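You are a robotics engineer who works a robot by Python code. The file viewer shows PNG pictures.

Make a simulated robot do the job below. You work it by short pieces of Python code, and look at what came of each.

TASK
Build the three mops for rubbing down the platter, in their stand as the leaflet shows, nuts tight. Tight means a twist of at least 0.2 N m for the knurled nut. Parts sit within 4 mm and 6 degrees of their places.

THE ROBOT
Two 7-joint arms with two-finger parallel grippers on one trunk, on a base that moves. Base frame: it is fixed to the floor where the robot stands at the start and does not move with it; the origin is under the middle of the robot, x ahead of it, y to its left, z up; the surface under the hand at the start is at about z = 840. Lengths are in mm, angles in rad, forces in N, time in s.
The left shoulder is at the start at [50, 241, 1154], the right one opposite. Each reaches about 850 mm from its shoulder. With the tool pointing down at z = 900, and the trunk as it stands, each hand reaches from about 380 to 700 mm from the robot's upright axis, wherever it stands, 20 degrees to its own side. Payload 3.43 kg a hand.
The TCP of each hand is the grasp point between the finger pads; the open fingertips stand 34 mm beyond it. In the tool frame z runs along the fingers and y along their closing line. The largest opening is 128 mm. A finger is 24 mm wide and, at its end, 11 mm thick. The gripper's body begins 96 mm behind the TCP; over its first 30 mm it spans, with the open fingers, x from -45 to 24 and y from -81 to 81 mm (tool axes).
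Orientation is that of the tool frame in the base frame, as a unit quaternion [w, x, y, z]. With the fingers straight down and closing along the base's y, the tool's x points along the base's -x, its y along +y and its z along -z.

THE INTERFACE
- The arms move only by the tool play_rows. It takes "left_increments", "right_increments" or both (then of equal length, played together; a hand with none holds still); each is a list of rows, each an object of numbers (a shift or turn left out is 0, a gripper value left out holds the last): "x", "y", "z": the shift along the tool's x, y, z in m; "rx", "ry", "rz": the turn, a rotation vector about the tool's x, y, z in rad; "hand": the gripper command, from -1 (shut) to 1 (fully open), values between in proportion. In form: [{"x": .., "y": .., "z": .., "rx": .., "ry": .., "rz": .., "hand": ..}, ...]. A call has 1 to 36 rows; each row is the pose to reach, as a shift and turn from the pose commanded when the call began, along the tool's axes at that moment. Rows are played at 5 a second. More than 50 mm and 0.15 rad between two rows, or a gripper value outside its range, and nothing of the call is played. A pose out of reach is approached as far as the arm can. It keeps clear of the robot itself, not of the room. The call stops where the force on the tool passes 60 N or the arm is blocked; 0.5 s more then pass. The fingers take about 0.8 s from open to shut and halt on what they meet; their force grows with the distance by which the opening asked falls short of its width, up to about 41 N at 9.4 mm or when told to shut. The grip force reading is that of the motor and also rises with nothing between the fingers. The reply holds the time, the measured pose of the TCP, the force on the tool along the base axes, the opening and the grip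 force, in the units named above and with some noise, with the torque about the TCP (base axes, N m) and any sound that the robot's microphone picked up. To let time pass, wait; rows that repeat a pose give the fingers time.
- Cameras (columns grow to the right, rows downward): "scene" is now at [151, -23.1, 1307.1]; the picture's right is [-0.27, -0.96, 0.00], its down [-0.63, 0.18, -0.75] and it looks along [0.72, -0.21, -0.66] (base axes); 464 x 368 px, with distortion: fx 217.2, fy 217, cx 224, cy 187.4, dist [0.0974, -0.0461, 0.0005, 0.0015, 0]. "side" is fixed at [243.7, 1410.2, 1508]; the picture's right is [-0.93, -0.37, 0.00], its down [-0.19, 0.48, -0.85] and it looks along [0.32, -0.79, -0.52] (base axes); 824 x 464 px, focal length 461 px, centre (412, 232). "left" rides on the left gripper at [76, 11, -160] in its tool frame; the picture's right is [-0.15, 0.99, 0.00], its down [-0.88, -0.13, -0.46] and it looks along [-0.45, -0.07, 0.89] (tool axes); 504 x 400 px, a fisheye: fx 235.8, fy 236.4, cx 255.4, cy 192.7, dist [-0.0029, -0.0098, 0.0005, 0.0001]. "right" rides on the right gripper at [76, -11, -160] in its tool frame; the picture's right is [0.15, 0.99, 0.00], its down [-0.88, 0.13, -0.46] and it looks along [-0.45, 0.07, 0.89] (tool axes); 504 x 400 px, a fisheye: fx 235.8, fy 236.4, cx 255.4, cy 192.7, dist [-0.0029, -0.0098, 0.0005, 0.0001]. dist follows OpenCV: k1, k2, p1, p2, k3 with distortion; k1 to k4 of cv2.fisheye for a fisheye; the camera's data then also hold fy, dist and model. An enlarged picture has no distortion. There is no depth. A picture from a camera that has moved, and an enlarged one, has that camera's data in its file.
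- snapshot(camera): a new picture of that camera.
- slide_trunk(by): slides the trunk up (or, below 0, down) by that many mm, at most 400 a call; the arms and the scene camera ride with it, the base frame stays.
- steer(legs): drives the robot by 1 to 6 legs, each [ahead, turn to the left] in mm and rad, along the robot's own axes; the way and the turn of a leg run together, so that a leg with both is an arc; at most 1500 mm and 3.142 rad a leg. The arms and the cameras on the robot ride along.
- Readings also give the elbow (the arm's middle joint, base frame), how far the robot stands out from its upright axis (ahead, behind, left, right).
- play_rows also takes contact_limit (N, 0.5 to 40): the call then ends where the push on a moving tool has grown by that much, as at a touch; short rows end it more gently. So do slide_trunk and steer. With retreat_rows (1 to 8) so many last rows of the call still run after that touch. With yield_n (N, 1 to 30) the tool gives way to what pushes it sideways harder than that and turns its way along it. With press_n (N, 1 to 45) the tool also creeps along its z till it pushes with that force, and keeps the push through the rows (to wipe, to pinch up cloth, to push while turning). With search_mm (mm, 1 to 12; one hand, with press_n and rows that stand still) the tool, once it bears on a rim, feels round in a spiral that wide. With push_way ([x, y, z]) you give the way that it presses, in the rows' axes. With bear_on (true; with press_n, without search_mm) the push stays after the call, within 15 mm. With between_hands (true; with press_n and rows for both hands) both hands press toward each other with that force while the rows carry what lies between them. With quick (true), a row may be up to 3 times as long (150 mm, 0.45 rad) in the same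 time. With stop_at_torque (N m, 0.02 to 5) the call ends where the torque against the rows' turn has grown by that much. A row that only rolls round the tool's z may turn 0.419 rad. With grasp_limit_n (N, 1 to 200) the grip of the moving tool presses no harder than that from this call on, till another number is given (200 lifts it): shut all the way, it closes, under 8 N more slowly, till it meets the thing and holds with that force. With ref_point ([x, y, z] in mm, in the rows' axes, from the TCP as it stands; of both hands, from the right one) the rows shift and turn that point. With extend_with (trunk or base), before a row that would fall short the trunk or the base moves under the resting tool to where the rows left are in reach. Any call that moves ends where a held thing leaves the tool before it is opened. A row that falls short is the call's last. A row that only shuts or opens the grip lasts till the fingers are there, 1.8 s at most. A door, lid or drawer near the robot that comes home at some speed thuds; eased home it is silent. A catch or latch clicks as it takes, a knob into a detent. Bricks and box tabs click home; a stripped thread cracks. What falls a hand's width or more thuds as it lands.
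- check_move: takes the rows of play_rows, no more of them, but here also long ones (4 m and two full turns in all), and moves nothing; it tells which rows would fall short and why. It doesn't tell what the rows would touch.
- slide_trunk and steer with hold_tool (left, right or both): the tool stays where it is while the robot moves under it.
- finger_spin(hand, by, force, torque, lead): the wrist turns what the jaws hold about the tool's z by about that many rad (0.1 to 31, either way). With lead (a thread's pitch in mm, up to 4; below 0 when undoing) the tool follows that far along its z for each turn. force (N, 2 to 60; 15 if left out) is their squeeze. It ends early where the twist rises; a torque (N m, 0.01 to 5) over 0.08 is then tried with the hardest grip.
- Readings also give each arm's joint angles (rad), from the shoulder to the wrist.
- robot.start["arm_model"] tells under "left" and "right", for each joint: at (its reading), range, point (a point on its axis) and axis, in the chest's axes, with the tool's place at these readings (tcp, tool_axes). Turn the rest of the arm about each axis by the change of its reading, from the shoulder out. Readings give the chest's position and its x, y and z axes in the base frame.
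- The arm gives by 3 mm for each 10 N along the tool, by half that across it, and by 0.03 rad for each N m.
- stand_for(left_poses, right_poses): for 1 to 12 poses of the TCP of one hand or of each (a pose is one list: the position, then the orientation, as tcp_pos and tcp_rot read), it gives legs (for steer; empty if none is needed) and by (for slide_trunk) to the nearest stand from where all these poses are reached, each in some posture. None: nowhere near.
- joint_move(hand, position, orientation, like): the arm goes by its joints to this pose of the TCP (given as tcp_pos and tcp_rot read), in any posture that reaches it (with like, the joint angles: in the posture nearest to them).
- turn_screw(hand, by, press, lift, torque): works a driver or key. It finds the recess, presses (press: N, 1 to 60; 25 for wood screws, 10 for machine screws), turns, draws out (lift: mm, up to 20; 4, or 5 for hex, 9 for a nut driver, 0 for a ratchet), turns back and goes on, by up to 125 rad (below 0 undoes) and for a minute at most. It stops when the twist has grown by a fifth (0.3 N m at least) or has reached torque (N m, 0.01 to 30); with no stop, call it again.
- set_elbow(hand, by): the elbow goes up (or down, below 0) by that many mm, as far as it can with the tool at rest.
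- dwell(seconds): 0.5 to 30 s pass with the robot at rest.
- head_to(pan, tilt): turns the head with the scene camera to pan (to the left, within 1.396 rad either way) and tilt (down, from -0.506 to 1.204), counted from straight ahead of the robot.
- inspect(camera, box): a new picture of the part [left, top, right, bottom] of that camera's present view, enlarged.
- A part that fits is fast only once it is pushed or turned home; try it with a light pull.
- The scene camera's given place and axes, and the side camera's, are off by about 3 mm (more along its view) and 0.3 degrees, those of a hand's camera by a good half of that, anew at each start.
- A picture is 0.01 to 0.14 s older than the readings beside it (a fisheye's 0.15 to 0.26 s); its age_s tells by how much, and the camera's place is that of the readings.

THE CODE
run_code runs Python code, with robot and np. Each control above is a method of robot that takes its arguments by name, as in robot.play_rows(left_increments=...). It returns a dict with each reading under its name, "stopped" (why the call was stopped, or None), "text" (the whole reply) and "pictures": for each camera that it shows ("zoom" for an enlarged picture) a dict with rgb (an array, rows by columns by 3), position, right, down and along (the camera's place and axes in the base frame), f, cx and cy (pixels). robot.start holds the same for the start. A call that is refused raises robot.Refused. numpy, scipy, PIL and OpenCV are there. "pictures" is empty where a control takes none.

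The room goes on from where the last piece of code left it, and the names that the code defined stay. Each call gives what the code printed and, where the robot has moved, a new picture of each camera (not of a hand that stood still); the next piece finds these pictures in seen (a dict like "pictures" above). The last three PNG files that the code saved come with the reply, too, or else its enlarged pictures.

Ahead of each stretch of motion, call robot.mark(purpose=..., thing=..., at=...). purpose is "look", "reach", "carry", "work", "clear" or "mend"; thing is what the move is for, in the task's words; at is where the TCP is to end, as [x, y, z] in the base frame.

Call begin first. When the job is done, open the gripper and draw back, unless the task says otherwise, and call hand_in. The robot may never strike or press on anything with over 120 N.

Request:
begin()

```text
The code runs in /workdir/runs/start0.
time_s: 0.0
left_tcp_pos: [299.7, -53.2, 1115.9]
left_tcp_rot: [-0.001, 0.0, 1.0, 0.0]
left_ft_force: [0.2, 1.0, -0.4]
left_wrist_torque: [0.0, -0.01, 0.01]
left_gripper_width: 128.0
left_grip_force: 0.0
left_joint angles: [2.021, 0.063, -1.354, 1.696, -1.087, 1.735, -1.417]
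left_elbow: [327.6, 242.0, 1293.1]
right_tcp_pos: [334.5, -382.1, 1117.6]
right_tcp_rot: [-0.001, 0.001, 1.0, 0.0]
right_ft_force: [0.4, 0.9, 0.0]
right_wrist_torque: [0.0, 0.01, -0.01]
right_gripper_width: 128.3
right_grip_force: 0.1
right_joint angles: [-0.096, 1.958, 0.532, 1.951, -1.042, 1.789, -2.576]
right_elbow: [79.0, -525.4, 1277.5]
trunk travel left (down, up): [-325.0, 76.0]
robot x, y, heading: [-4.2, -3.2, 0.001]
stands out: [392.0, 280.0, 299.0, 596.0]
chest position: [-0.6, 0.3, 1153.3]
chest axes: [[1.0, 0.0, 0.0], [0.0, 1.0, 0.0], [0.0, 0.0, 1.0]]
head pan, tilt: [-0.278, 0.719]
at 0 s; pictures: scene, right, left, side
```

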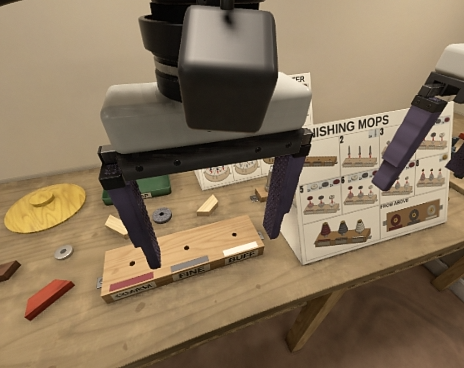

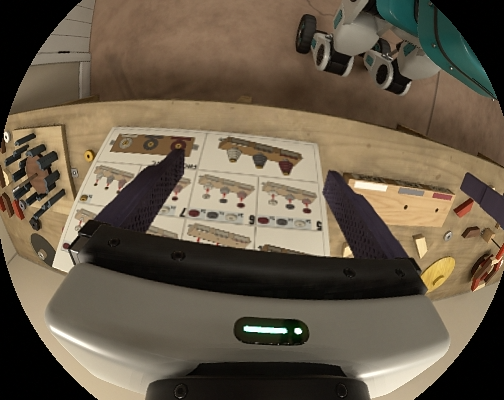

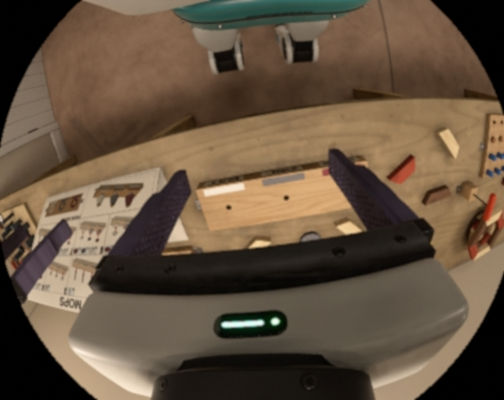

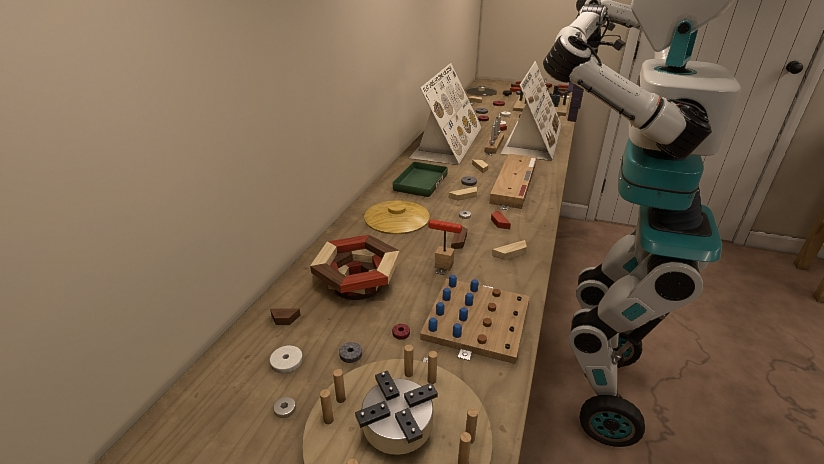

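```python
import numpy as np, cv2
from PIL import Image
print(robot.start.keys())
print(robot.start['text'] if 'text' in robot.start else '')
def save(p,name,scale=1):
    im=Image.fromarray(p['rgb'])
    if scale!=1: im=im.resize((int(im.width*scale),int(im.height*scale)),Image.LANCZOS)
    im.save(name)
r=robot.inspect(camera='scene',box=[290,100,464,280])
z=r['pictures']['zoom']; print({k:(v if k!='rgb' else v.shape) for k,v in z.items()})
save(z,'a.png')
r=robot.inspect(camera='right',box=[60,120,340,280])
z=r['pictures']['zoom'];print(z['rgb'].shape)
Image.fromarray(z['rgb'][::-1,::-1]).save('b.png')
print(robot.start['arm_model'])
```

```text
dict_keys(['stopped', 'text', 'time_s', 'left_tcp_pos', 'left_tcp_rot', 'left_ft_force', 'left_wrist_torque', 'left_gripper_width', 'left_grip_force', 'left_joint angles', 'left_elbow', 'right_tcp_pos', 'right_tcp_rot', 'right_ft_force', 'right_wrist_torque', 'right_gripper_width', 'right_grip_force', 'right_joint angles', 'right_elbow', 'trunk travel left (down, up)', 'robot x, y, heading', 'stands out', 'chest position', 'chest axes', 'head pan, tilt', 'pictures', 'arm_model'])
time_s: 0.0
left_tcp_pos: [299.7, -53.2, 1115.9]
left_tcp_rot: [-0.001, 0.0, 1.0, 0.0]
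left_ft_force: [0.2, 1.0, -0.4]
left_wrist_torque: [0.0, -0.01, 0.01]
left_gripper_width: 128.0
left_grip_force: 0.0
left_joint angles: [2.021, 0.063, -1.354, 1.696, -1.087, 1.735, -1.417]
left_elbow: [327.6, 242.0, 1293.1]
right_tcp_pos: [334.5, -382.1, 1117.6]
right_tcp_rot: [-0.001, 0.001, 1.0, 0.0]
right_ft_force: [0.4, 0.9, 0.0]
right_wrist_torque: [0.0, 0.01, -0.01]
right_gripper_width: 128.3
right_grip_force: 0.1
right_joint angles: [-0.096, 1.958, 0.532, 1.951, -1.042, 1.789, -2.576]
right_elbow: [79.0, -525.4, 1277.5]
trunk travel left (down, up): [-325.0, 76.0]
robot x, y, heading: [-4.2, -3.2, 0.001]
stands out: [392.0, 280.0, 299.0, 596.0]
chest position: [-0.6, 0.3, 1153.3]
chest axes: [[1.0, 0.0, 0.0], [0.0, 1.0, 0.0], [0.0, 0.0, 1.0]]
head pan, tilt: [-0.278, 0.719]
{'position': array([ 151. ,  -23.1, 1307.1]), 'right': array([-0.2746, -0.9615,  0.    ]), 'down': array([-0.6329,  0.1808, -0.7529]), 'along': array([ 0.7239, -0.2068, -0.6582]), 'f': 460.7, 'cx': -38.9, 'cy': 181.6, 'age_s': 0.047, 'rgb': (374, 464, 3)}
(504, 504, 3)
{'left': {'at': [2.02144, 0.06336, -1.35385, 1.69629, -1.08682, 1.73556, -1.41738], 'range': [[-1.15192, 2.96706], [-0.40143, 2.56563], [-2.56563, 2.56563], [0.03491, 2.51327], [-2.86234, 2.86234], [-2.00713, 2.00713], [-3.00197, 3.00197]], 'point': [[50.0, 176.8, 0.0], [50.0, 241.2, 0.0], [133.5, 247.0, 40.4], [327.7, 241.3, 139.2], [331.0, 146.5, 164.1], [300.4, -52.3, 197.7], [300.4, -52.4, 142.7]], 'axis': [[0.0, -1.0, 0.0], [-0.4355, 0.0, 0.9002], [-0.8984, -0.0633, -0.4347], [0.4376, -0.2149, -0.8731], [0.1502, 0.9749, -0.1647], [0.9883, -0.1522, 0.0], [0.0001, 0.0007, 1.0]], 'slides': [False, False, False, False, False, False, False], 'tcp': [300.4, -52.5, -38.3], 'tool_axes': [[-1.0, -0.0006, 0.0001], [-0.0006, 1.0, -0.0007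], [-0.0001, -0.0007, -1.0]]}, 'right': {'at': [-0.09617, 1.95861, 0.53285, 1.95198, -1.04144, 1.78984, -2.57541], 'range': [[-1.15192, 2.96706], [-0.40143, 2.56563], [-2.56563, 2.56563], [0.03491, 2.51327], [-2.86234, 2.86234], [-2.00713, 2.00713], [-3.00197, 3.00197]], 'point': [[50.0, -176.7, 0.0], [50.0, -241.1, 0.0], [53.4, -327.2, 35.0], [79.3, -524.3, 124.4], [165.8, -489.9, 155.1], [334.0, -383.2, 199.5], [334.0, -383.2, 144.5]], 'axis': [[0.0, -1.0, 0.0], [-0.9954, 0.0, 0.096], [0.0363, -0.9257, 0.3764], [-0.429, 0.3257, 0.8425], [0.8243, 0.5227, 0.2177], [-0.5355, 0.8445, 0.0002], [0.0003, 0.0004, -1.0]], 'slides': [False, False, False, False, False, False, False], 'tcp': [334.0, -383.2, -36.5], 'tool_axes': [[-1.0, 0.0009, -0.0003], [0.0009, 1.0, 0.0004], [0.0003, 0.0004, -1.0]]}}
at 0 s; pictures: a.png, b.png
```

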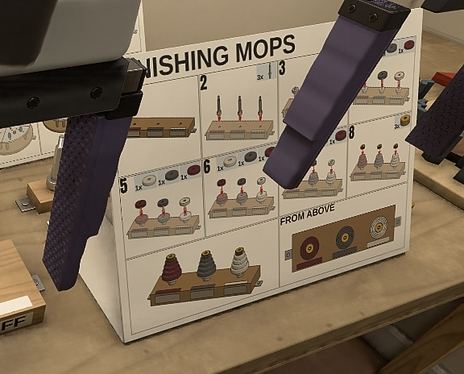

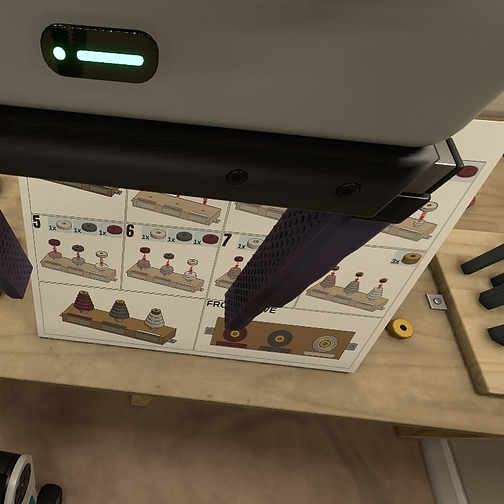

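```python
def zoom(cam,box,name=None,flip=False,scale=1):
    z=robot.inspect(camera=cam,box=list(box))['pictures']['zoom']
    a=z['rgb'][::-1,::-1] if flip else z['rgb']
    if name:
        im=Image.fromarray(np.ascontiguousarray(a))
        if scale!=1: im=im.resize((int(im.width*scale),int(im.height*scale)),Image.LANCZOS)
        im.save(name)
    return z
zoom('scene',[295,125,385,200],'a.png',scale=2)
zoom('scene',[295,175,385,255],'b.png',scale=2)
zoom('scene',[370,110,464,240],'c.png',scale=2)
```

```text
at 0 s; pictures: a.png, b.png, c.png
```

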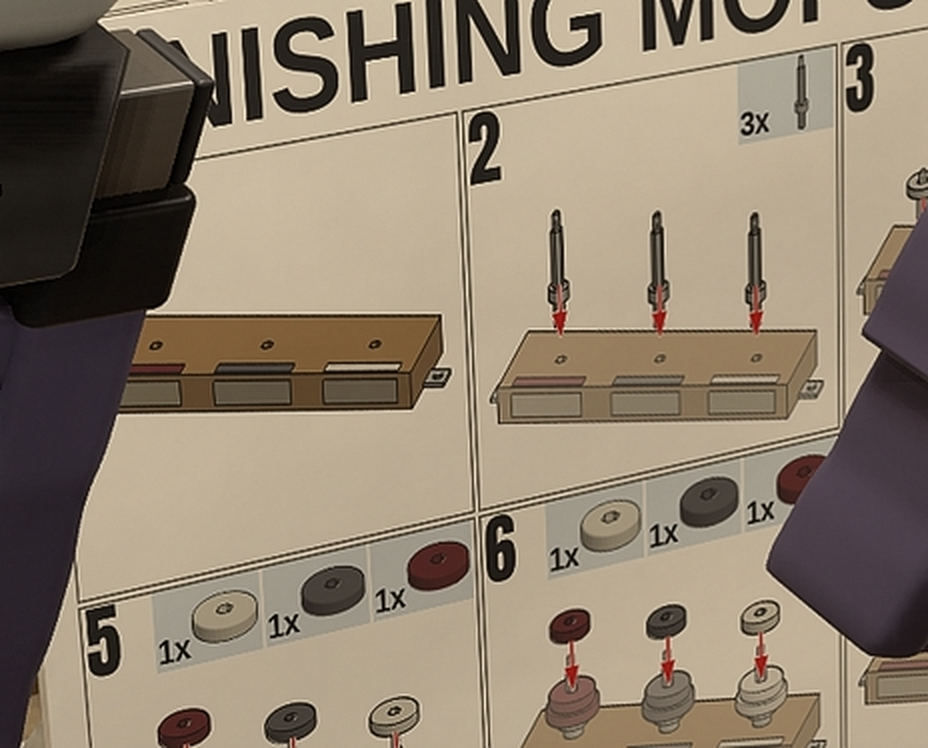

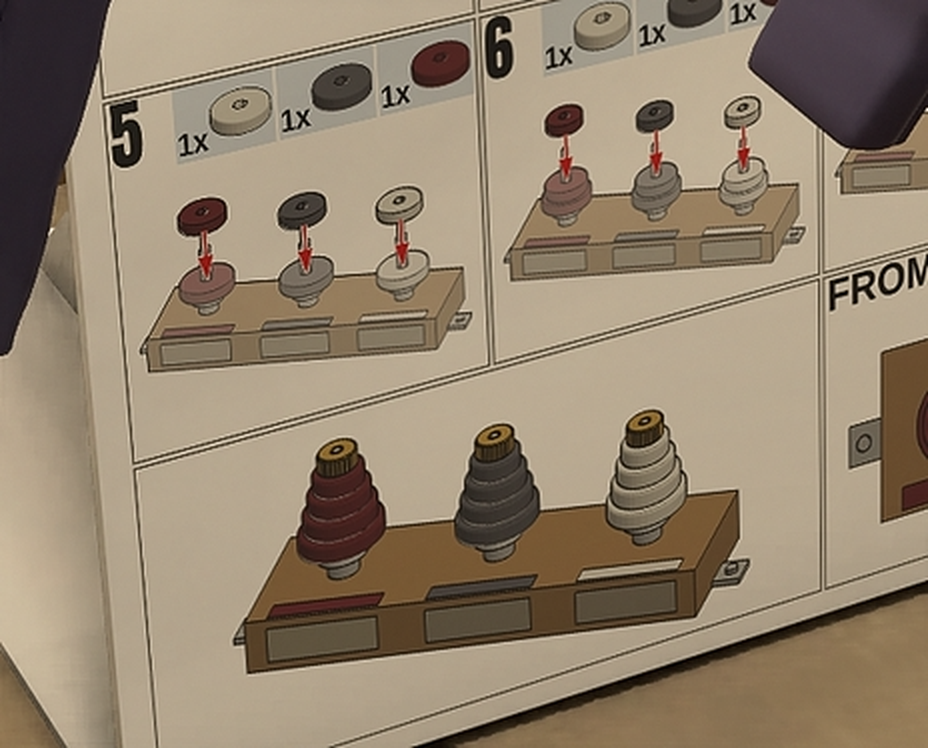

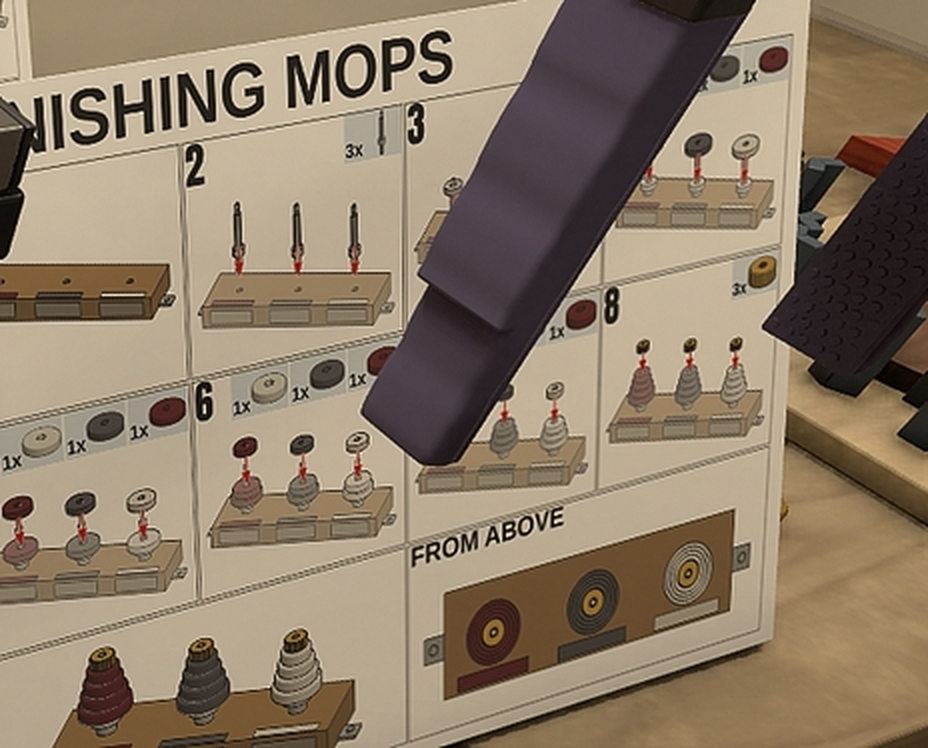

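```python
zoom('side',[440,60,600,180],'a.png',scale=1.3)
zoom('side',[380,150,560,280],'b.png',scale=1.3)
zoom('side',[240,260,540,464],'c.png',scale=1.3)
```

```text
at 0 s; pictures: a.png, b.png, c.png
```

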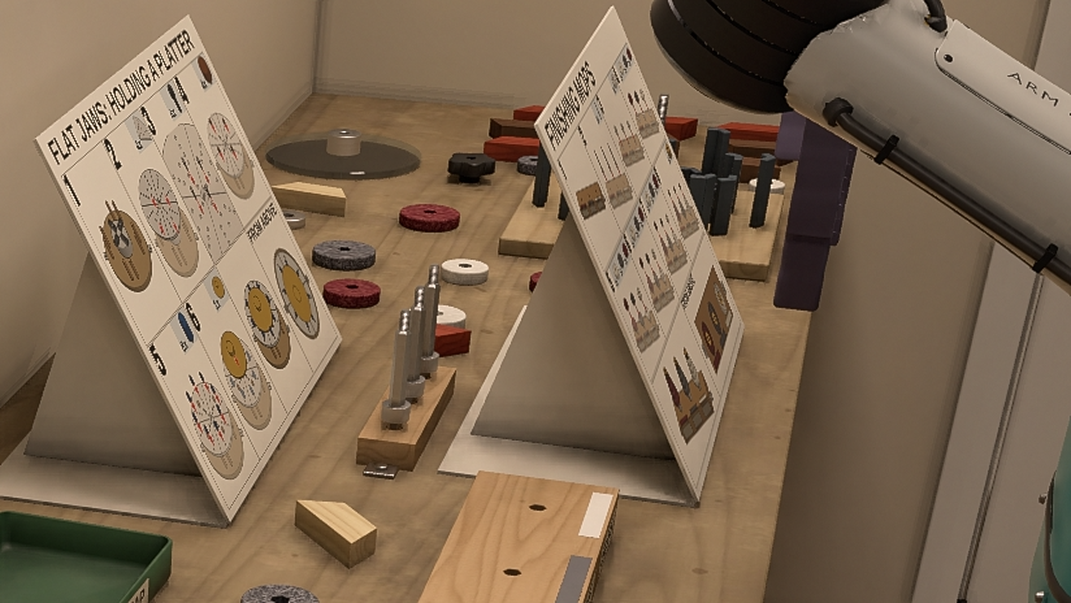

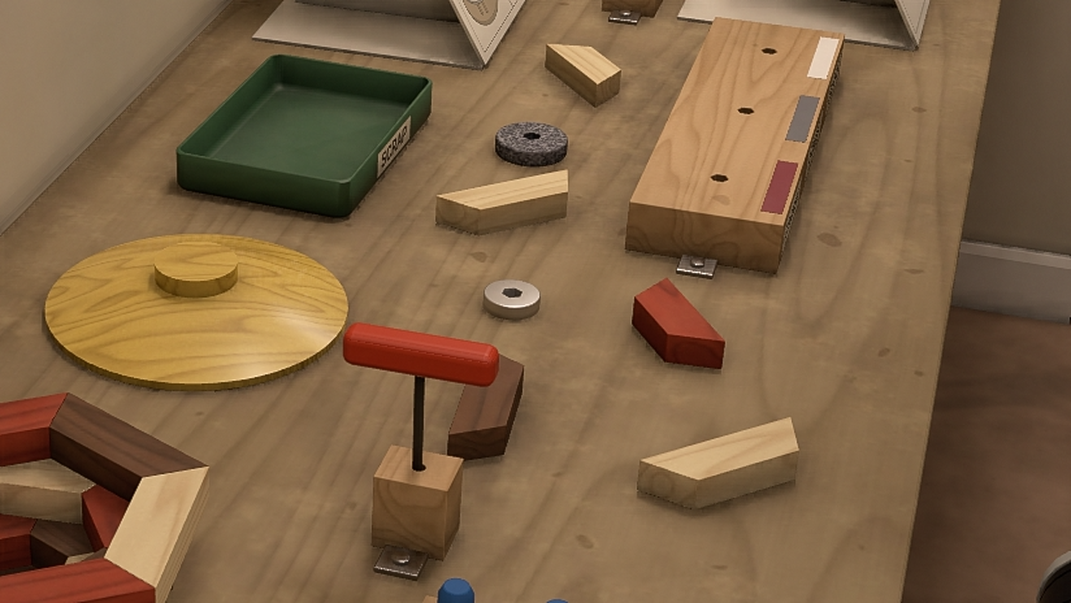

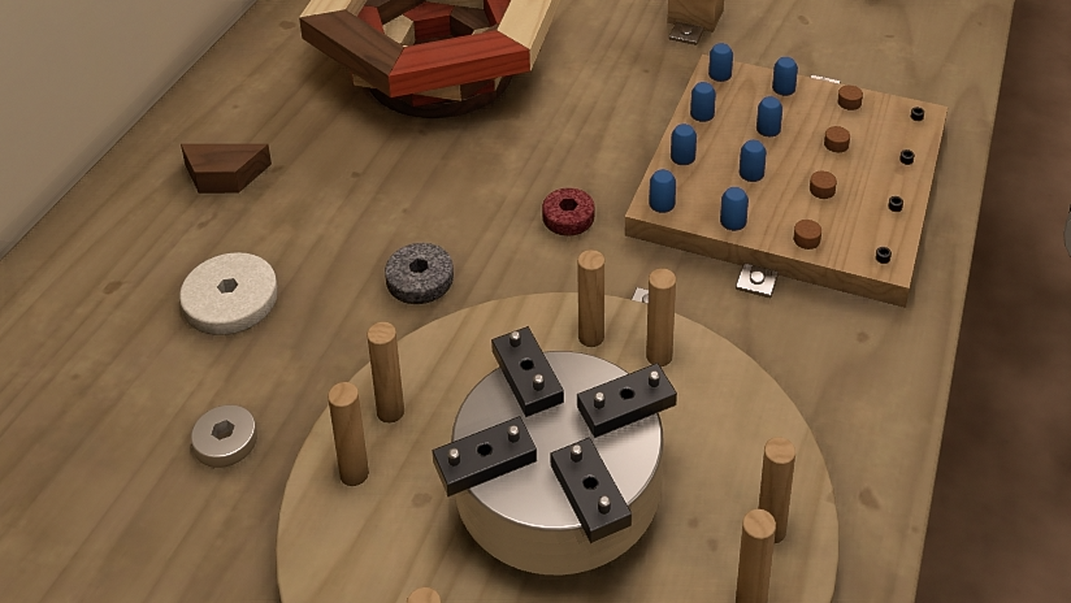

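```python
zoom('side',[462,78,542,128],'a.png',scale=1.3)
zoom('side',[470,105,540,165],'b.png',scale=1.3)
zoom('side',[505,70,605,125],'c.png',scale=1.3)
```

```text
at 0 s; pictures: a.png, b.png, c.png
```

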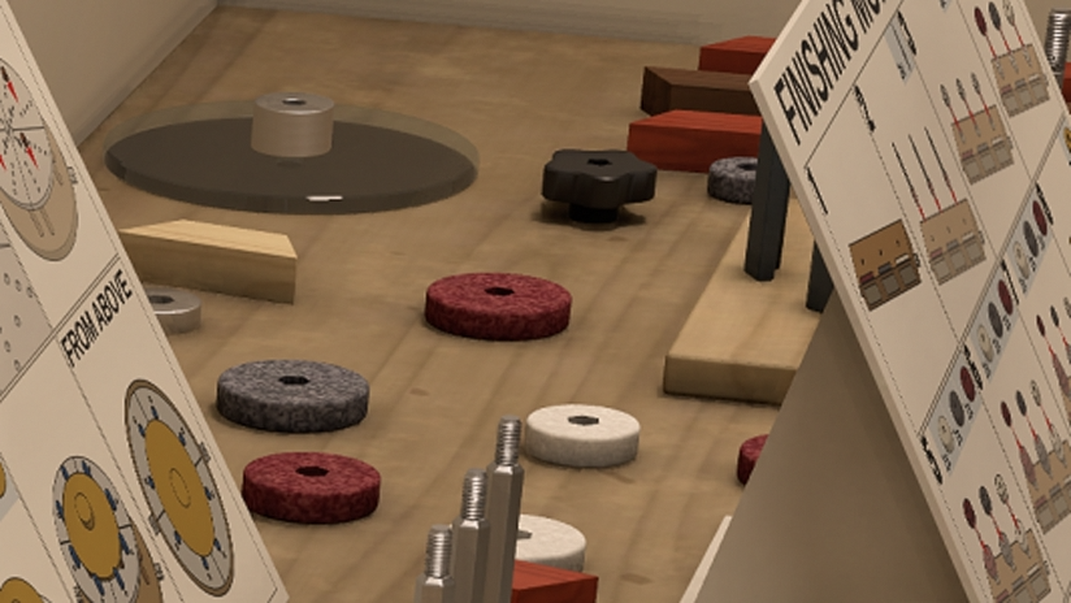

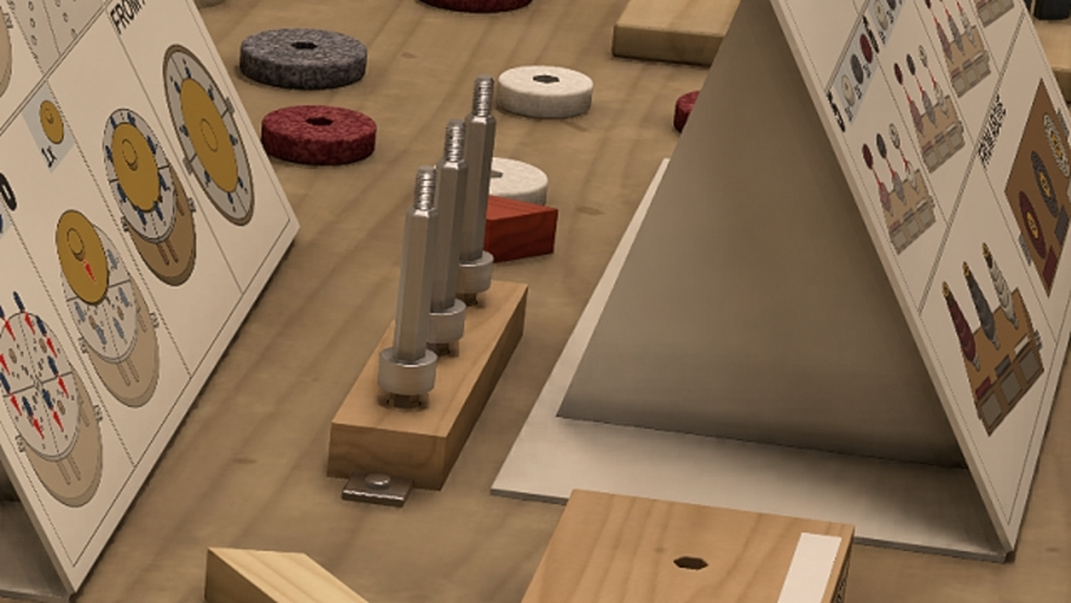

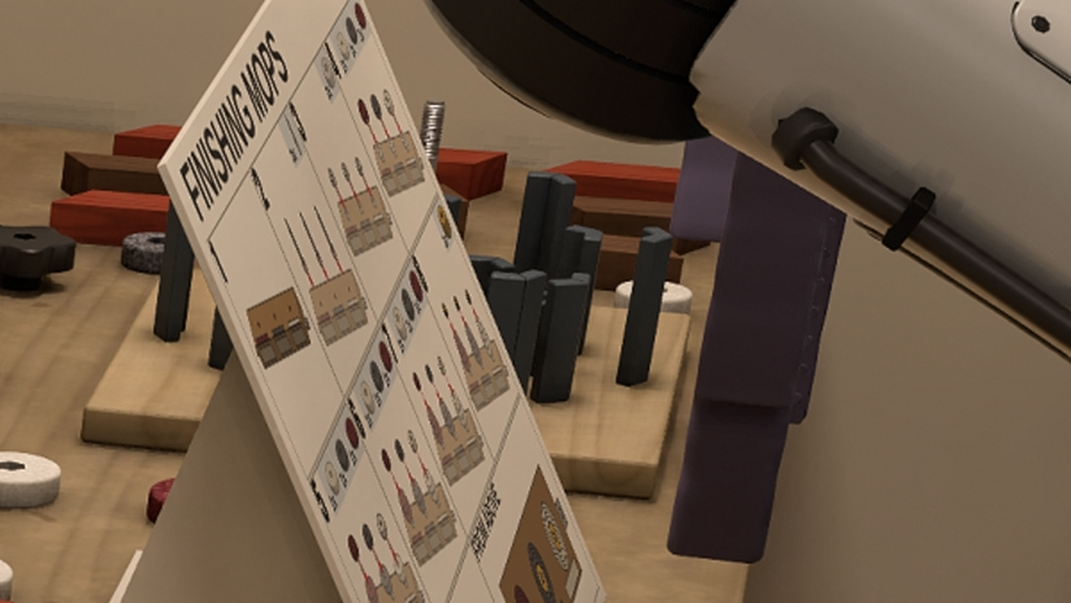

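```python
zoom('right',[0,110,110,270],'a.png',flip=True,scale=1.6)
zoom('left',[380,90,504,280],'b.png',flip=True,scale=1.6)
zoom('scene',[0,170,230,330],'c.png',scale=2)
```

```text
at 0 s; pictures: a.png, b.png, c.png
```

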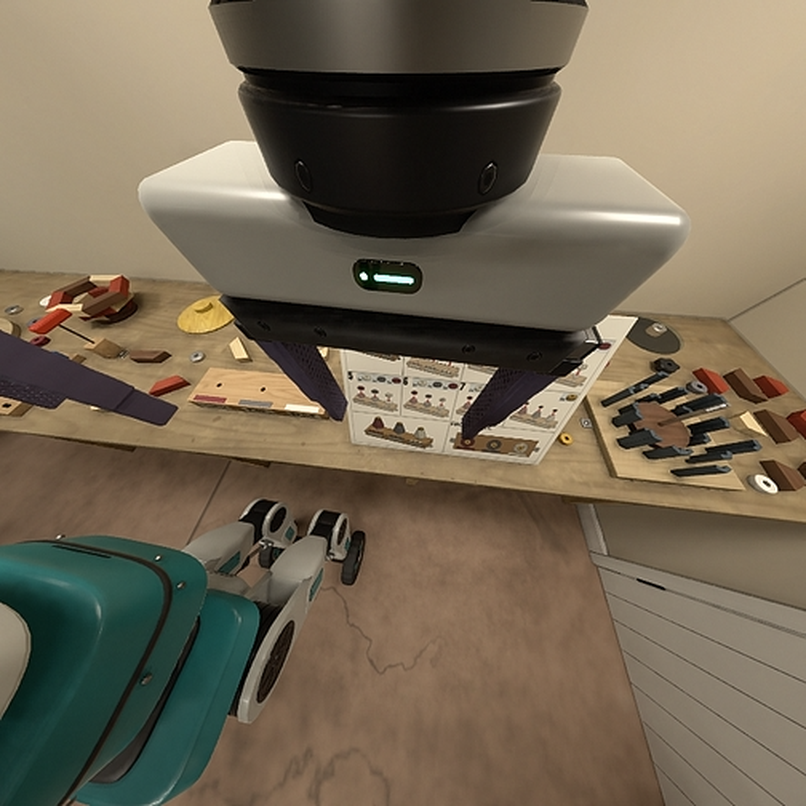

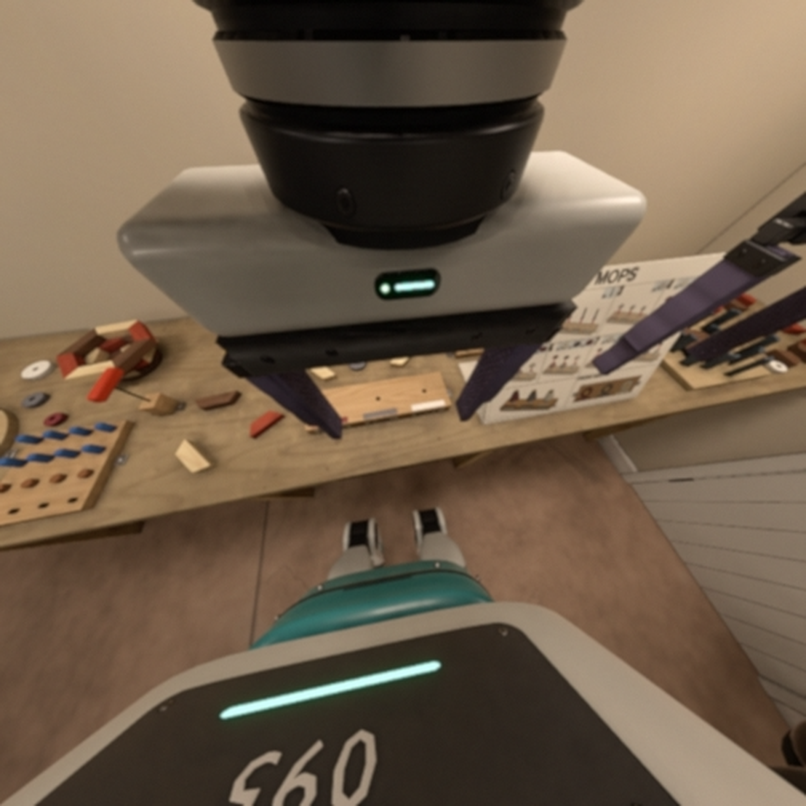

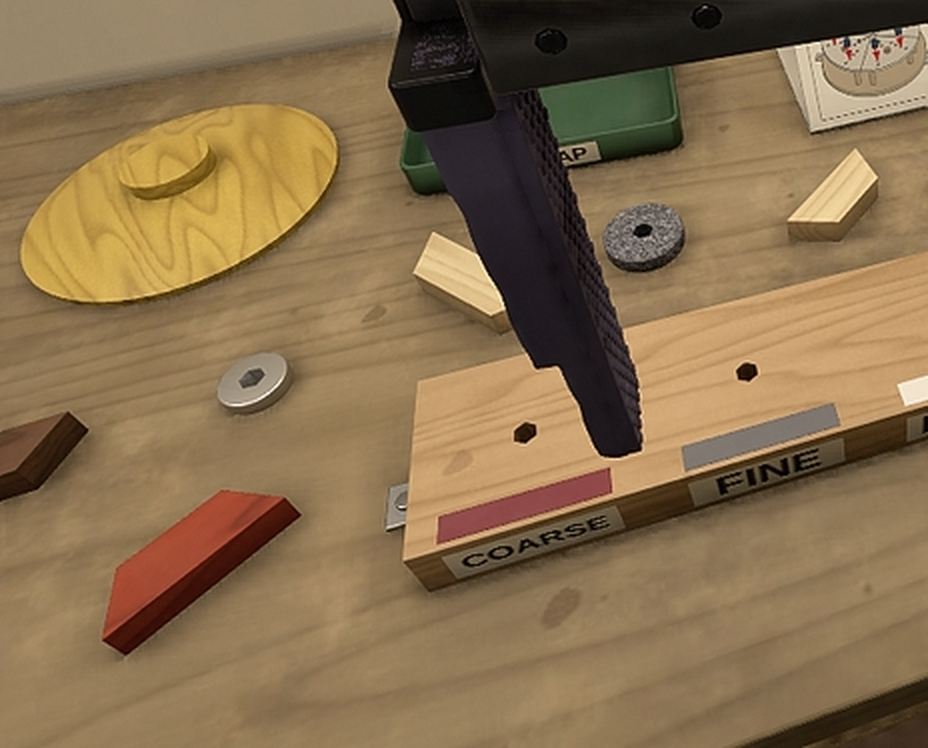

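```python
from scipy.spatial.transform import Rotation as Rot
from PIL import ImageDraw
def camR(p): return np.array([p['right'],p['down'],p['along']],float).T
def ray(p,u,v):
    if p.get('dist') is not None and len(p.get('dist'))>0:
        K=np.array([[p['f'],0,p['cx']],[0,p.get('fy',p['f']),p['cy']],[0,0,1.]])
        d=np.array(p['dist'],float)
        pt=np.array([[[u,v]]],float)
        n=(cv2.fisheye.undistortPoints(pt,K,d) if len(d)==4 else cv2.undistortPoints(pt,K,d))[0,0]
    else: n=np.array([(u-p['cx'])/p['f'],(v-p['cy'])/p['f']])
    r=camR(p)@np.array([n[0],n[1],1.]); return r/np.linalg.norm(r)
def hit(p,u,v,z):
    r=ray(p,u,v); o=np.array(p['position'],float); return o+r*(z-o[2])/r[2]
def proj(p,P):
    P=np.atleast_2d(np.array(P,float)); c=(P-np.array(p['position']))@camR(p)
    if p.get('dist') is not None and len(p.get('dist'))>0:
        d=np.array(p['dist'],float); fy=p.get('fy',p['f'])
        if len(d)==4:
            rr=np.hypot(c[:,0],c[:,1])+1e-12; th=np.arctan2(rr,c[:,2])
            td=th*(1+d[0]*th**2+d[1]*th**4+d[2]*th**6+d[3]*th**8)
            return np.c_[p['f']*td*c[:,0]/rr+p['cx'],fy*td*c[:,1]/rr+p['cy']]
        x=c[:,0]/c[:,2];y=c[:,1]/c[:,2];r2=x*x+y*y
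        k=1+d[0]*r2+d[1]*r2**2+d[4]*r2**3
        xd=x*k+2*d[2]*x*y+d[3]*(r2+2*x*x); yd=y*k+d[2]*(r2+2*y*y)+2*d[3]*x*y
        o=np.c_[p['f']*xd+p['cx'],fy*yd+p['cy']]; o[(c[:,2]<=0)|(r2>2.6)]=-1e5; return o
    o=np.c_[p['f']*c[:,0]/c[:,2]+p['cx'],p['f']*c[:,1]/c[:,2]+p['cy']]; o[c[:,2]<=0]=-1e5
    return o
def tri(obs):
    A=np.zeros((3,3));b=np.zeros(3)
    for p,u,v in obs:
        r=ray(p,u,v);M=np.eye(3)-np.outer(r,r);A+=M;b+=M@np.array(p['position'])
    X=np.linalg.solve(A,b)
    return X,[float(np.linalg.norm(np.cross(X-p['position'],ray(p,u,v)))) for p,u,v in obs]
def ortho(p,xr,yr,z,s):
    # picture: up = +x, left = +y ; s px per mm
    H=int((xr[1]-xr[0])*s);W=int((yr[1]-yr[0])*s)
    X=xr[1]-(np.arange(H)+.5)/s;Y=yr[1]-(np.arange(W)+.5)/s
    XX,YY=np.meshgrid(X,Y,indexing='ij')
    uv=proj(p,np.c_[XX.ravel(),YY.ravel(),np.full(XX.size,z)]).astype(np.float32)
    m=(uv[:,0]>=0)&(uv[:,0]<=p['rgb'].shape[1]-1)&(uv[:,1]>=0)&(uv[:,1]<=p['rgb'].shape[0]-1)
    return cv2.remap(p['rgb'],uv[:,0].reshape(H,W),uv[:,1].reshape(H,W),cv2.INTER_CUBIC),m.reshape(H,W)
def tiles(cam,W,H,bw,bh,x0=0,y0=0):
    out=[]
    for y in range(y0,H,bh-6):
        for x in range(x0,W,bw-6):
            xx=min(x,W-bw);yy=min(y,H-bh)
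            out.append(zoom(cam,[xx,yy,xx+bw,yy+bh]))
    return out
def mosaic(ps,xr,yr,z,s,name=None,grid=100):
    img=None
    for p in ps:
        a,m=ortho(p,xr,yr,z,s)
        if img is None: img=np.zeros_like(a)
        img[m]=a[m]
    im=Image.fromarray(img);d=ImageDraw.Draw(im)
    if grid:
        for x in np.arange(np.ceil(xr[0]/grid)*grid,xr[1],grid):
            d.line([(0,(xr[1]-x)*s),(12,(xr[1]-x)*s)],fill=(0,255,255)); d.text((14,(xr[1]-x)*s-5),str(int(x)),fill=(0,255,255))
            for y in np.arange(np.ceil(yr[0]/grid)*grid,yr[1],grid):
                u,v=(yr[1]-y)*s,(xr[1]-x)*s; d.line([(u-3,v),(u+3,v)],fill=(0,255,255)); d.line([(u,v-3),(u,v+3)],fill=(0,255,255))
        for y in np.arange(np.ceil(yr[0]/grid)*grid,yr[1],grid):
            d.text(((yr[1]-y)*s-10,2),str(int(y)),fill=(0,255,255))
    if name: im.save(name)
    return im
S0=robot.start['pictures']
for k in S0: print(k,{a:b for a,b in S0[k].items() if a!='rgb'})
side_t=tiles('side',620,464,137,77,x0=90,y0=60)
print(len(side_t))
mosaic(side_t,(100,1000),(-1300,1200),845,0.6,'a.png')
```

```text
scene {'position': array([ 151. ,  -23.1, 1307.1]), 'right': array([-0.2746, -0.9615,  0.    ]), 'down': array([-0.6329,  0.1808, -0.7529]), 'along': array([ 0.7239, -0.2068, -0.6582]), 'f': 217.2, 'cx': 224.0, 'cy': 187.4, 'fy': 217.0, 'dist': array([ 0.0974, -0.0461,  0.0005,  0.0015,  0.    ]), 'model': 'radial', 'age_s': 0.047}
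right {'position': array([ 258.3, -393.9, 1276.3]), 'right': array([-0.1463,  0.9893,  0.0012]), 'down': array([0.8808, 0.1297, 0.4553]), 'along': array([ 0.4502,  0.0677, -0.8904]), 'f': 235.8, 'cx': 255.4, 'cy': 192.7, 'fy': 236.4, 'dist': array([-0.0029, -0.0098,  0.0005,  0.0001]), 'model': 'fisheye', 'age_s': 0.224}
left {'position': array([ 225.1,  -41.6, 1275.1]), 'right': array([1.462e-01, 9.892e-01, 2.000e-04]), 'down': array([ 0.8801, -0.1302,  0.4567]), 'along': array([ 0.4518, -0.0665, -0.8896]), 'f': 235.8, 'cx': 255.4, 'cy': 192.7, 'fy': 236.4, 'dist': array([-0.0029, -0.0098,  0.0005,  0.0001]), 'model': 'fisheye', 'age_s': 0.154}
side {'position': array([ 243.7, 1410.2, 1508. ]), 'right': array([-0.9279, -0.3729,  0.    ]), 'down': array([-0.1948,  0.4847, -0.8527]), 'along': array([ 0.3179, -0.7912, -0.5224]), 'f': 461.1, 'cx': 412.0, 'cy': 232.0, 'age_s': 0.041}
30
at 0 s; pictures: a.png
```

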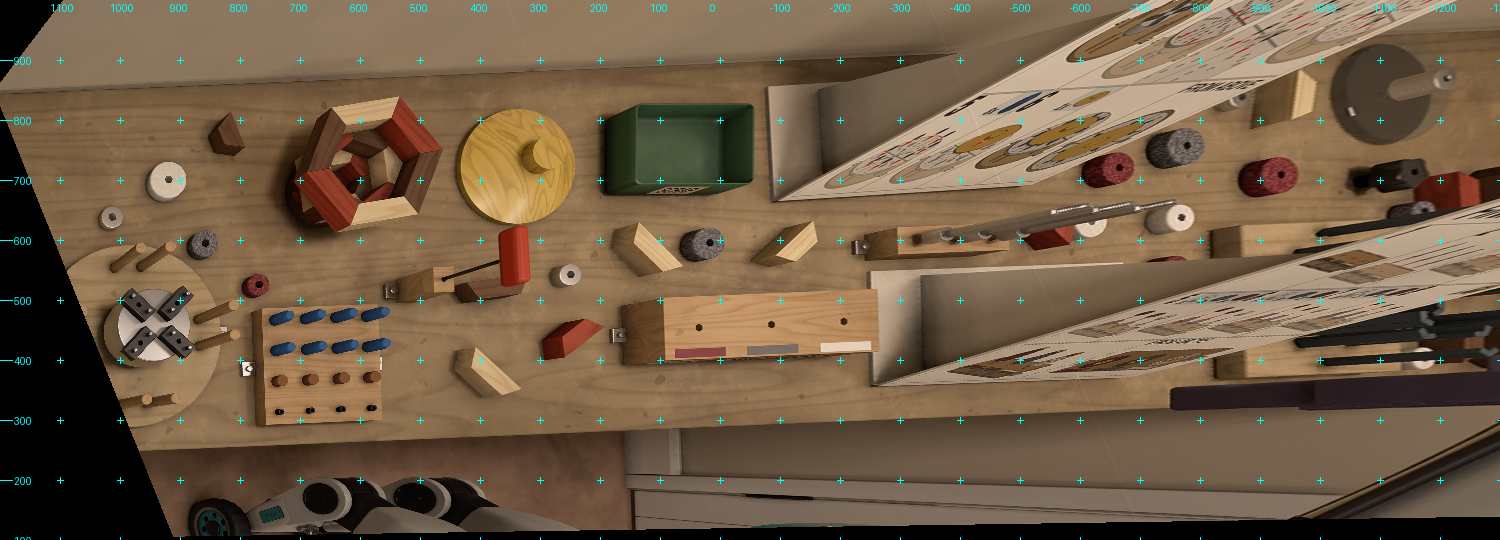

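```python
zl=zoom('left',[215,160,299,244],'a.png',flip=True,scale=1.5)
zr=zoom('right',[370,165,454,249],'b.png',flip=True,scale=1.5)
print({k:v for k,v in zl.items() if k!='rgb'})
print({k:v for k,v in zr.items() if k!='rgb'})
sd=S0['side'];sc=S0['scene']
print('door bottom',hit(sd,600,222,0),hit(sd,790,243,0),'bench far',hit(sd,478,78,840))
zz=zoom('side',[560,180,824,464],'c.png',scale=1.3)
```

```text
{'position': array([ 225.1,  -41.6, 1275.1]), 'right': array([1.462e-01, 9.892e-01, 2.000e-04]), 'down': array([ 0.8801, -0.1302,  0.4567]), 'along': array([ 0.4518, -0.0665, -0.8896]), 'f': 1375.7, 'cx': 241.9, 'cy': 195.0, 'age_s': 0.154}
{'position': array([ 258.3, -393.9, 1276.3]), 'right': array([-0.1463,  0.9893,  0.0012]), 'down': array([0.8808, 0.1297, 0.4553]), 'along': array([ 0.4502,  0.0677, -0.8904]), 'f': 788.2, 'cx': -417.9, 'cy': 184.2, 'age_s': 0.224}
door bottom [   75.51709808 -1444.00828603     0.        ] [ -999.44900946 -1605.37903948     0.        ] bench far [  946.93218456 -1419.26100484   840.        ]
at 0 s; pictures: a.png, b.png, c.png
```

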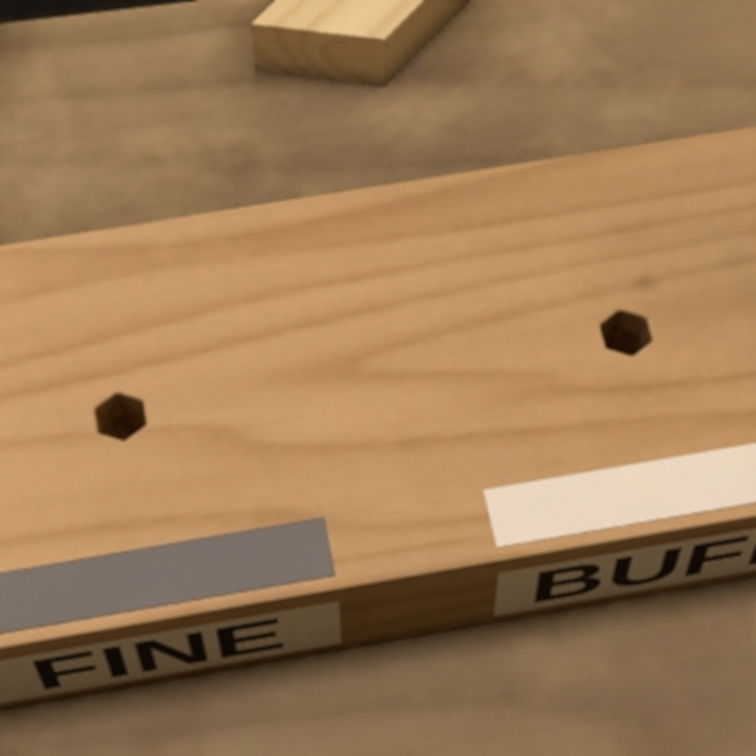

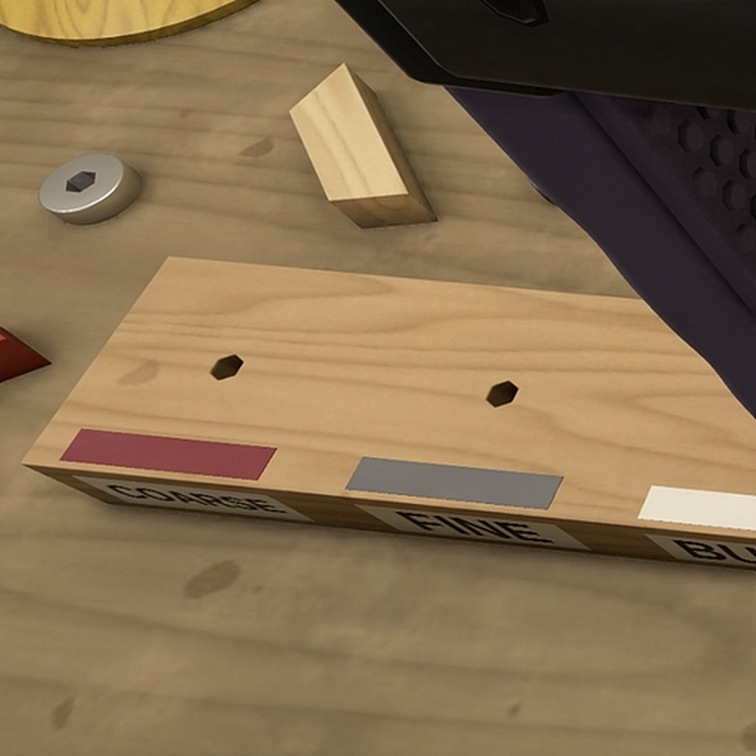

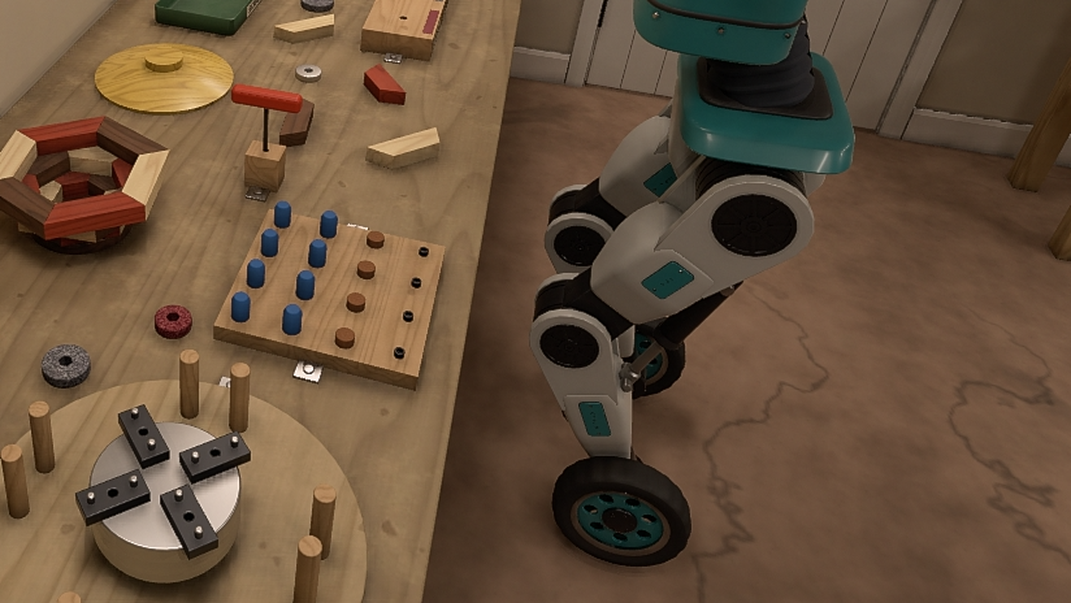

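```python
z1=zoom('side',[400,50,580,170]); z2=zoom('scene',[270,60,464,280]); 
save(z1,'a.png',1.5); save(z2,'b.png',2)
print(z1['rgb'].shape,z2['rgb'].shape)
```

```text
(464, 824, 3) (374, 464, 3)
at 0 s; pictures: a.png, b.png
```

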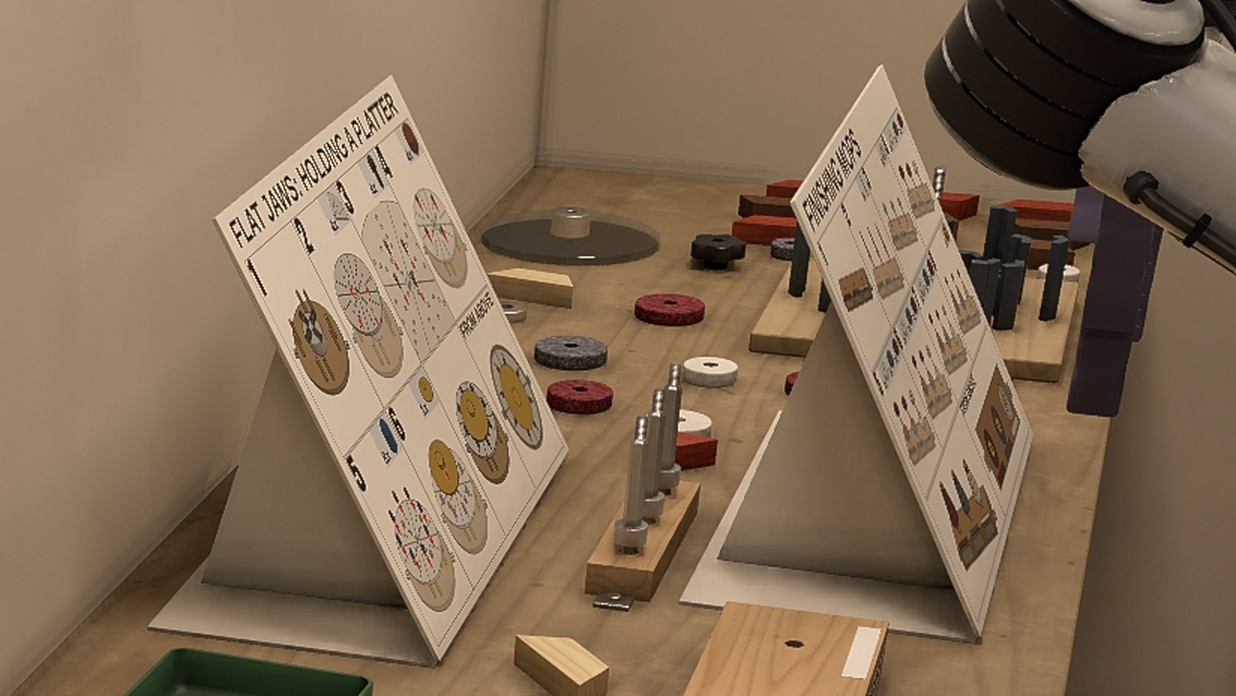

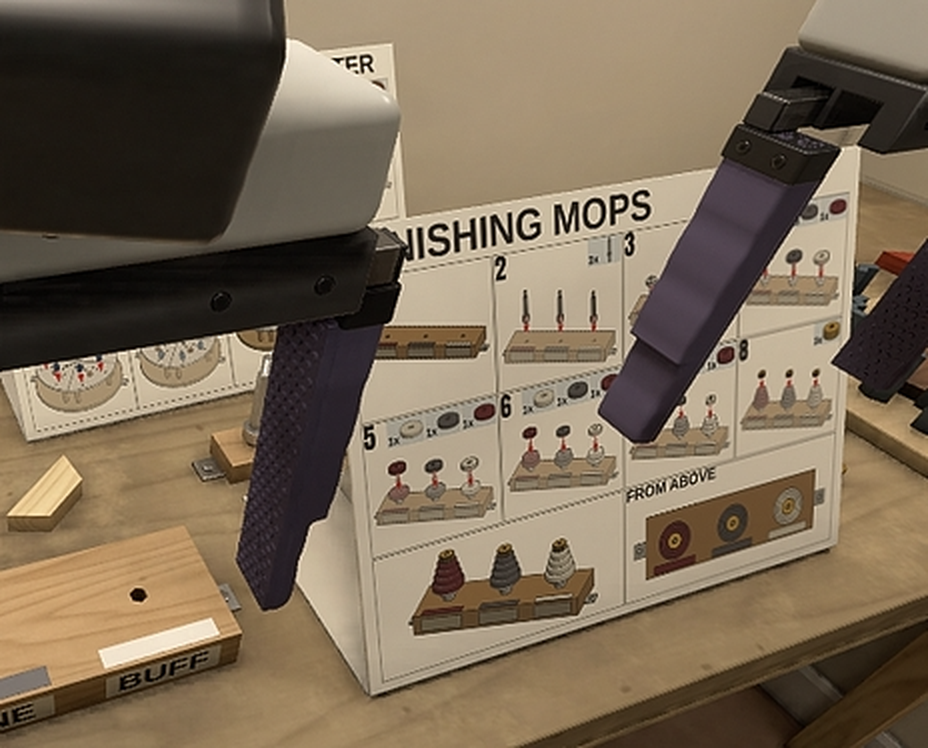

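```python
def U(p,u,v,s): return (p,(u+.5)/s-.5,(v+.5)/s-.5)
np.set_printoptions(precision=1,suppress=True)
print('L1 top right',tri([U(z1,882,66,1.5),U(z2,859,146,2)]))
print('L1 bot left',tri([U(z1,980,641,1.5),U(z2,371,696,2)]))
print('L1 bot right',tri([U(z1,1033,430,1.5),U(z2,836,547,2)]))
print('L2 top right',tri([U(z1,392,76,1.5),U(z2,392,43,2)]))
print('L2 bot left',tri([U(z1,439,662,1.5),U(z2,28,441,2)]))
print('hole3',tri([U(z1,794,643,1.5),U(z2,138,595,2),U(zl,755-626,755-333,1.5)]))
print('hole2',tri([U(zr,755-502,755-394,1.5),U(zl,755-120,755-416,1.5)]))
print('hole1',hit(*U(zr,755-226,755-367,1.5),872))
for z in (1080,1090,1100): print('L1 top left',hit(*U(z1,793,203,1.5),z),'L2',hit(*U(z1,215,218,1.5),z))
print('L1 base back',hit(*U(z1,681,603,1.5),841),hit(*U(z1,779,411,1.5),841))
print('rack',[hit(*U(z1,u,v,1.5),840) for u,v in [(586,591),(652,600),(697,505)]])
for z in (950,960,970): print('tips',[hit(*U(z1,u,v,1.5),z) for u,v in [(641,417),(658,391),(675,365)]])
print('collars',[hit(*U(z1,u,v,1.5),863) for u,v in [(629,549),(650,521),(667,490)]])
```

```text
L1 top right (array([ 521.6, -689.2, 1104.1]), [1.6921266397003303, 1.6921266397001238])
L1 bot left (array([ 356.3, -268.7,  839.7]), [0.2451210934007271, 0.24512109340073196])
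L1 bot right (array([ 369.7, -689.5,  845.3]), [2.718194171879854, 2.718194171879842])
L2 top right (array([ 840.7, -510.3, 1107. ]), [2.097698577974326, 2.0976985779743202])
L2 bot left (array([666. , -98.6, 843.8]), [0.7083433362478893, 0.7083433362479247])
hole3 (array([ 453.1, -131.5,  875.8]), [0.8599156028389279, 3.0606673198796677, 3.1491903023133494])
hole2 (array([447.5, -14. , 876. ]), [0.31932528581962866, 0.31932528581962916])
hole1 [444.7 106.2 872. ]
L1 top left [ 521.2 -355.3 1080. ] L2 [ 850.5 -182.5 1080. ]
L1 top left [ 514.7 -314.1 1090. ] L2 [ 836.3 -145.3 1090. ]
L1 top left [ 508.3 -272.8 1100. ] L2 [ 822.1 -108.1 1100. ]
L1 base back [ 547.4 -257.4  841. ] [ 564.  -681.7  841. ]
rack [array([ 611.4, -257.2,  840. ]), array([ 566.9, -257.9,  840. ]), array([ 578.4, -448.9,  840. ])]
tips [array([ 593.1, -293.7,  950. ]), array([ 595.2, -352. ,  950. ]), array([ 597.5, -413.4,  950. ])]
tips [array([ 586.8, -263.2,  960. ]), array([ 588.9, -320.4,  960. ]), array([ 591.1, -380.7,  960. ])]
tips [array([ 580.6, -232.7,  970. ]), array([ 582.6, -288.8,  970. ]), array([ 584.8, -348.1,  970. ])]
collars [array([ 590.7, -283.9,  863. ]), array([ 589.9, -341.5,  863. ]), array([ 593. , -407.2,  863. ])]
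at 0 s; pictures: none, as the robot has not moved
```

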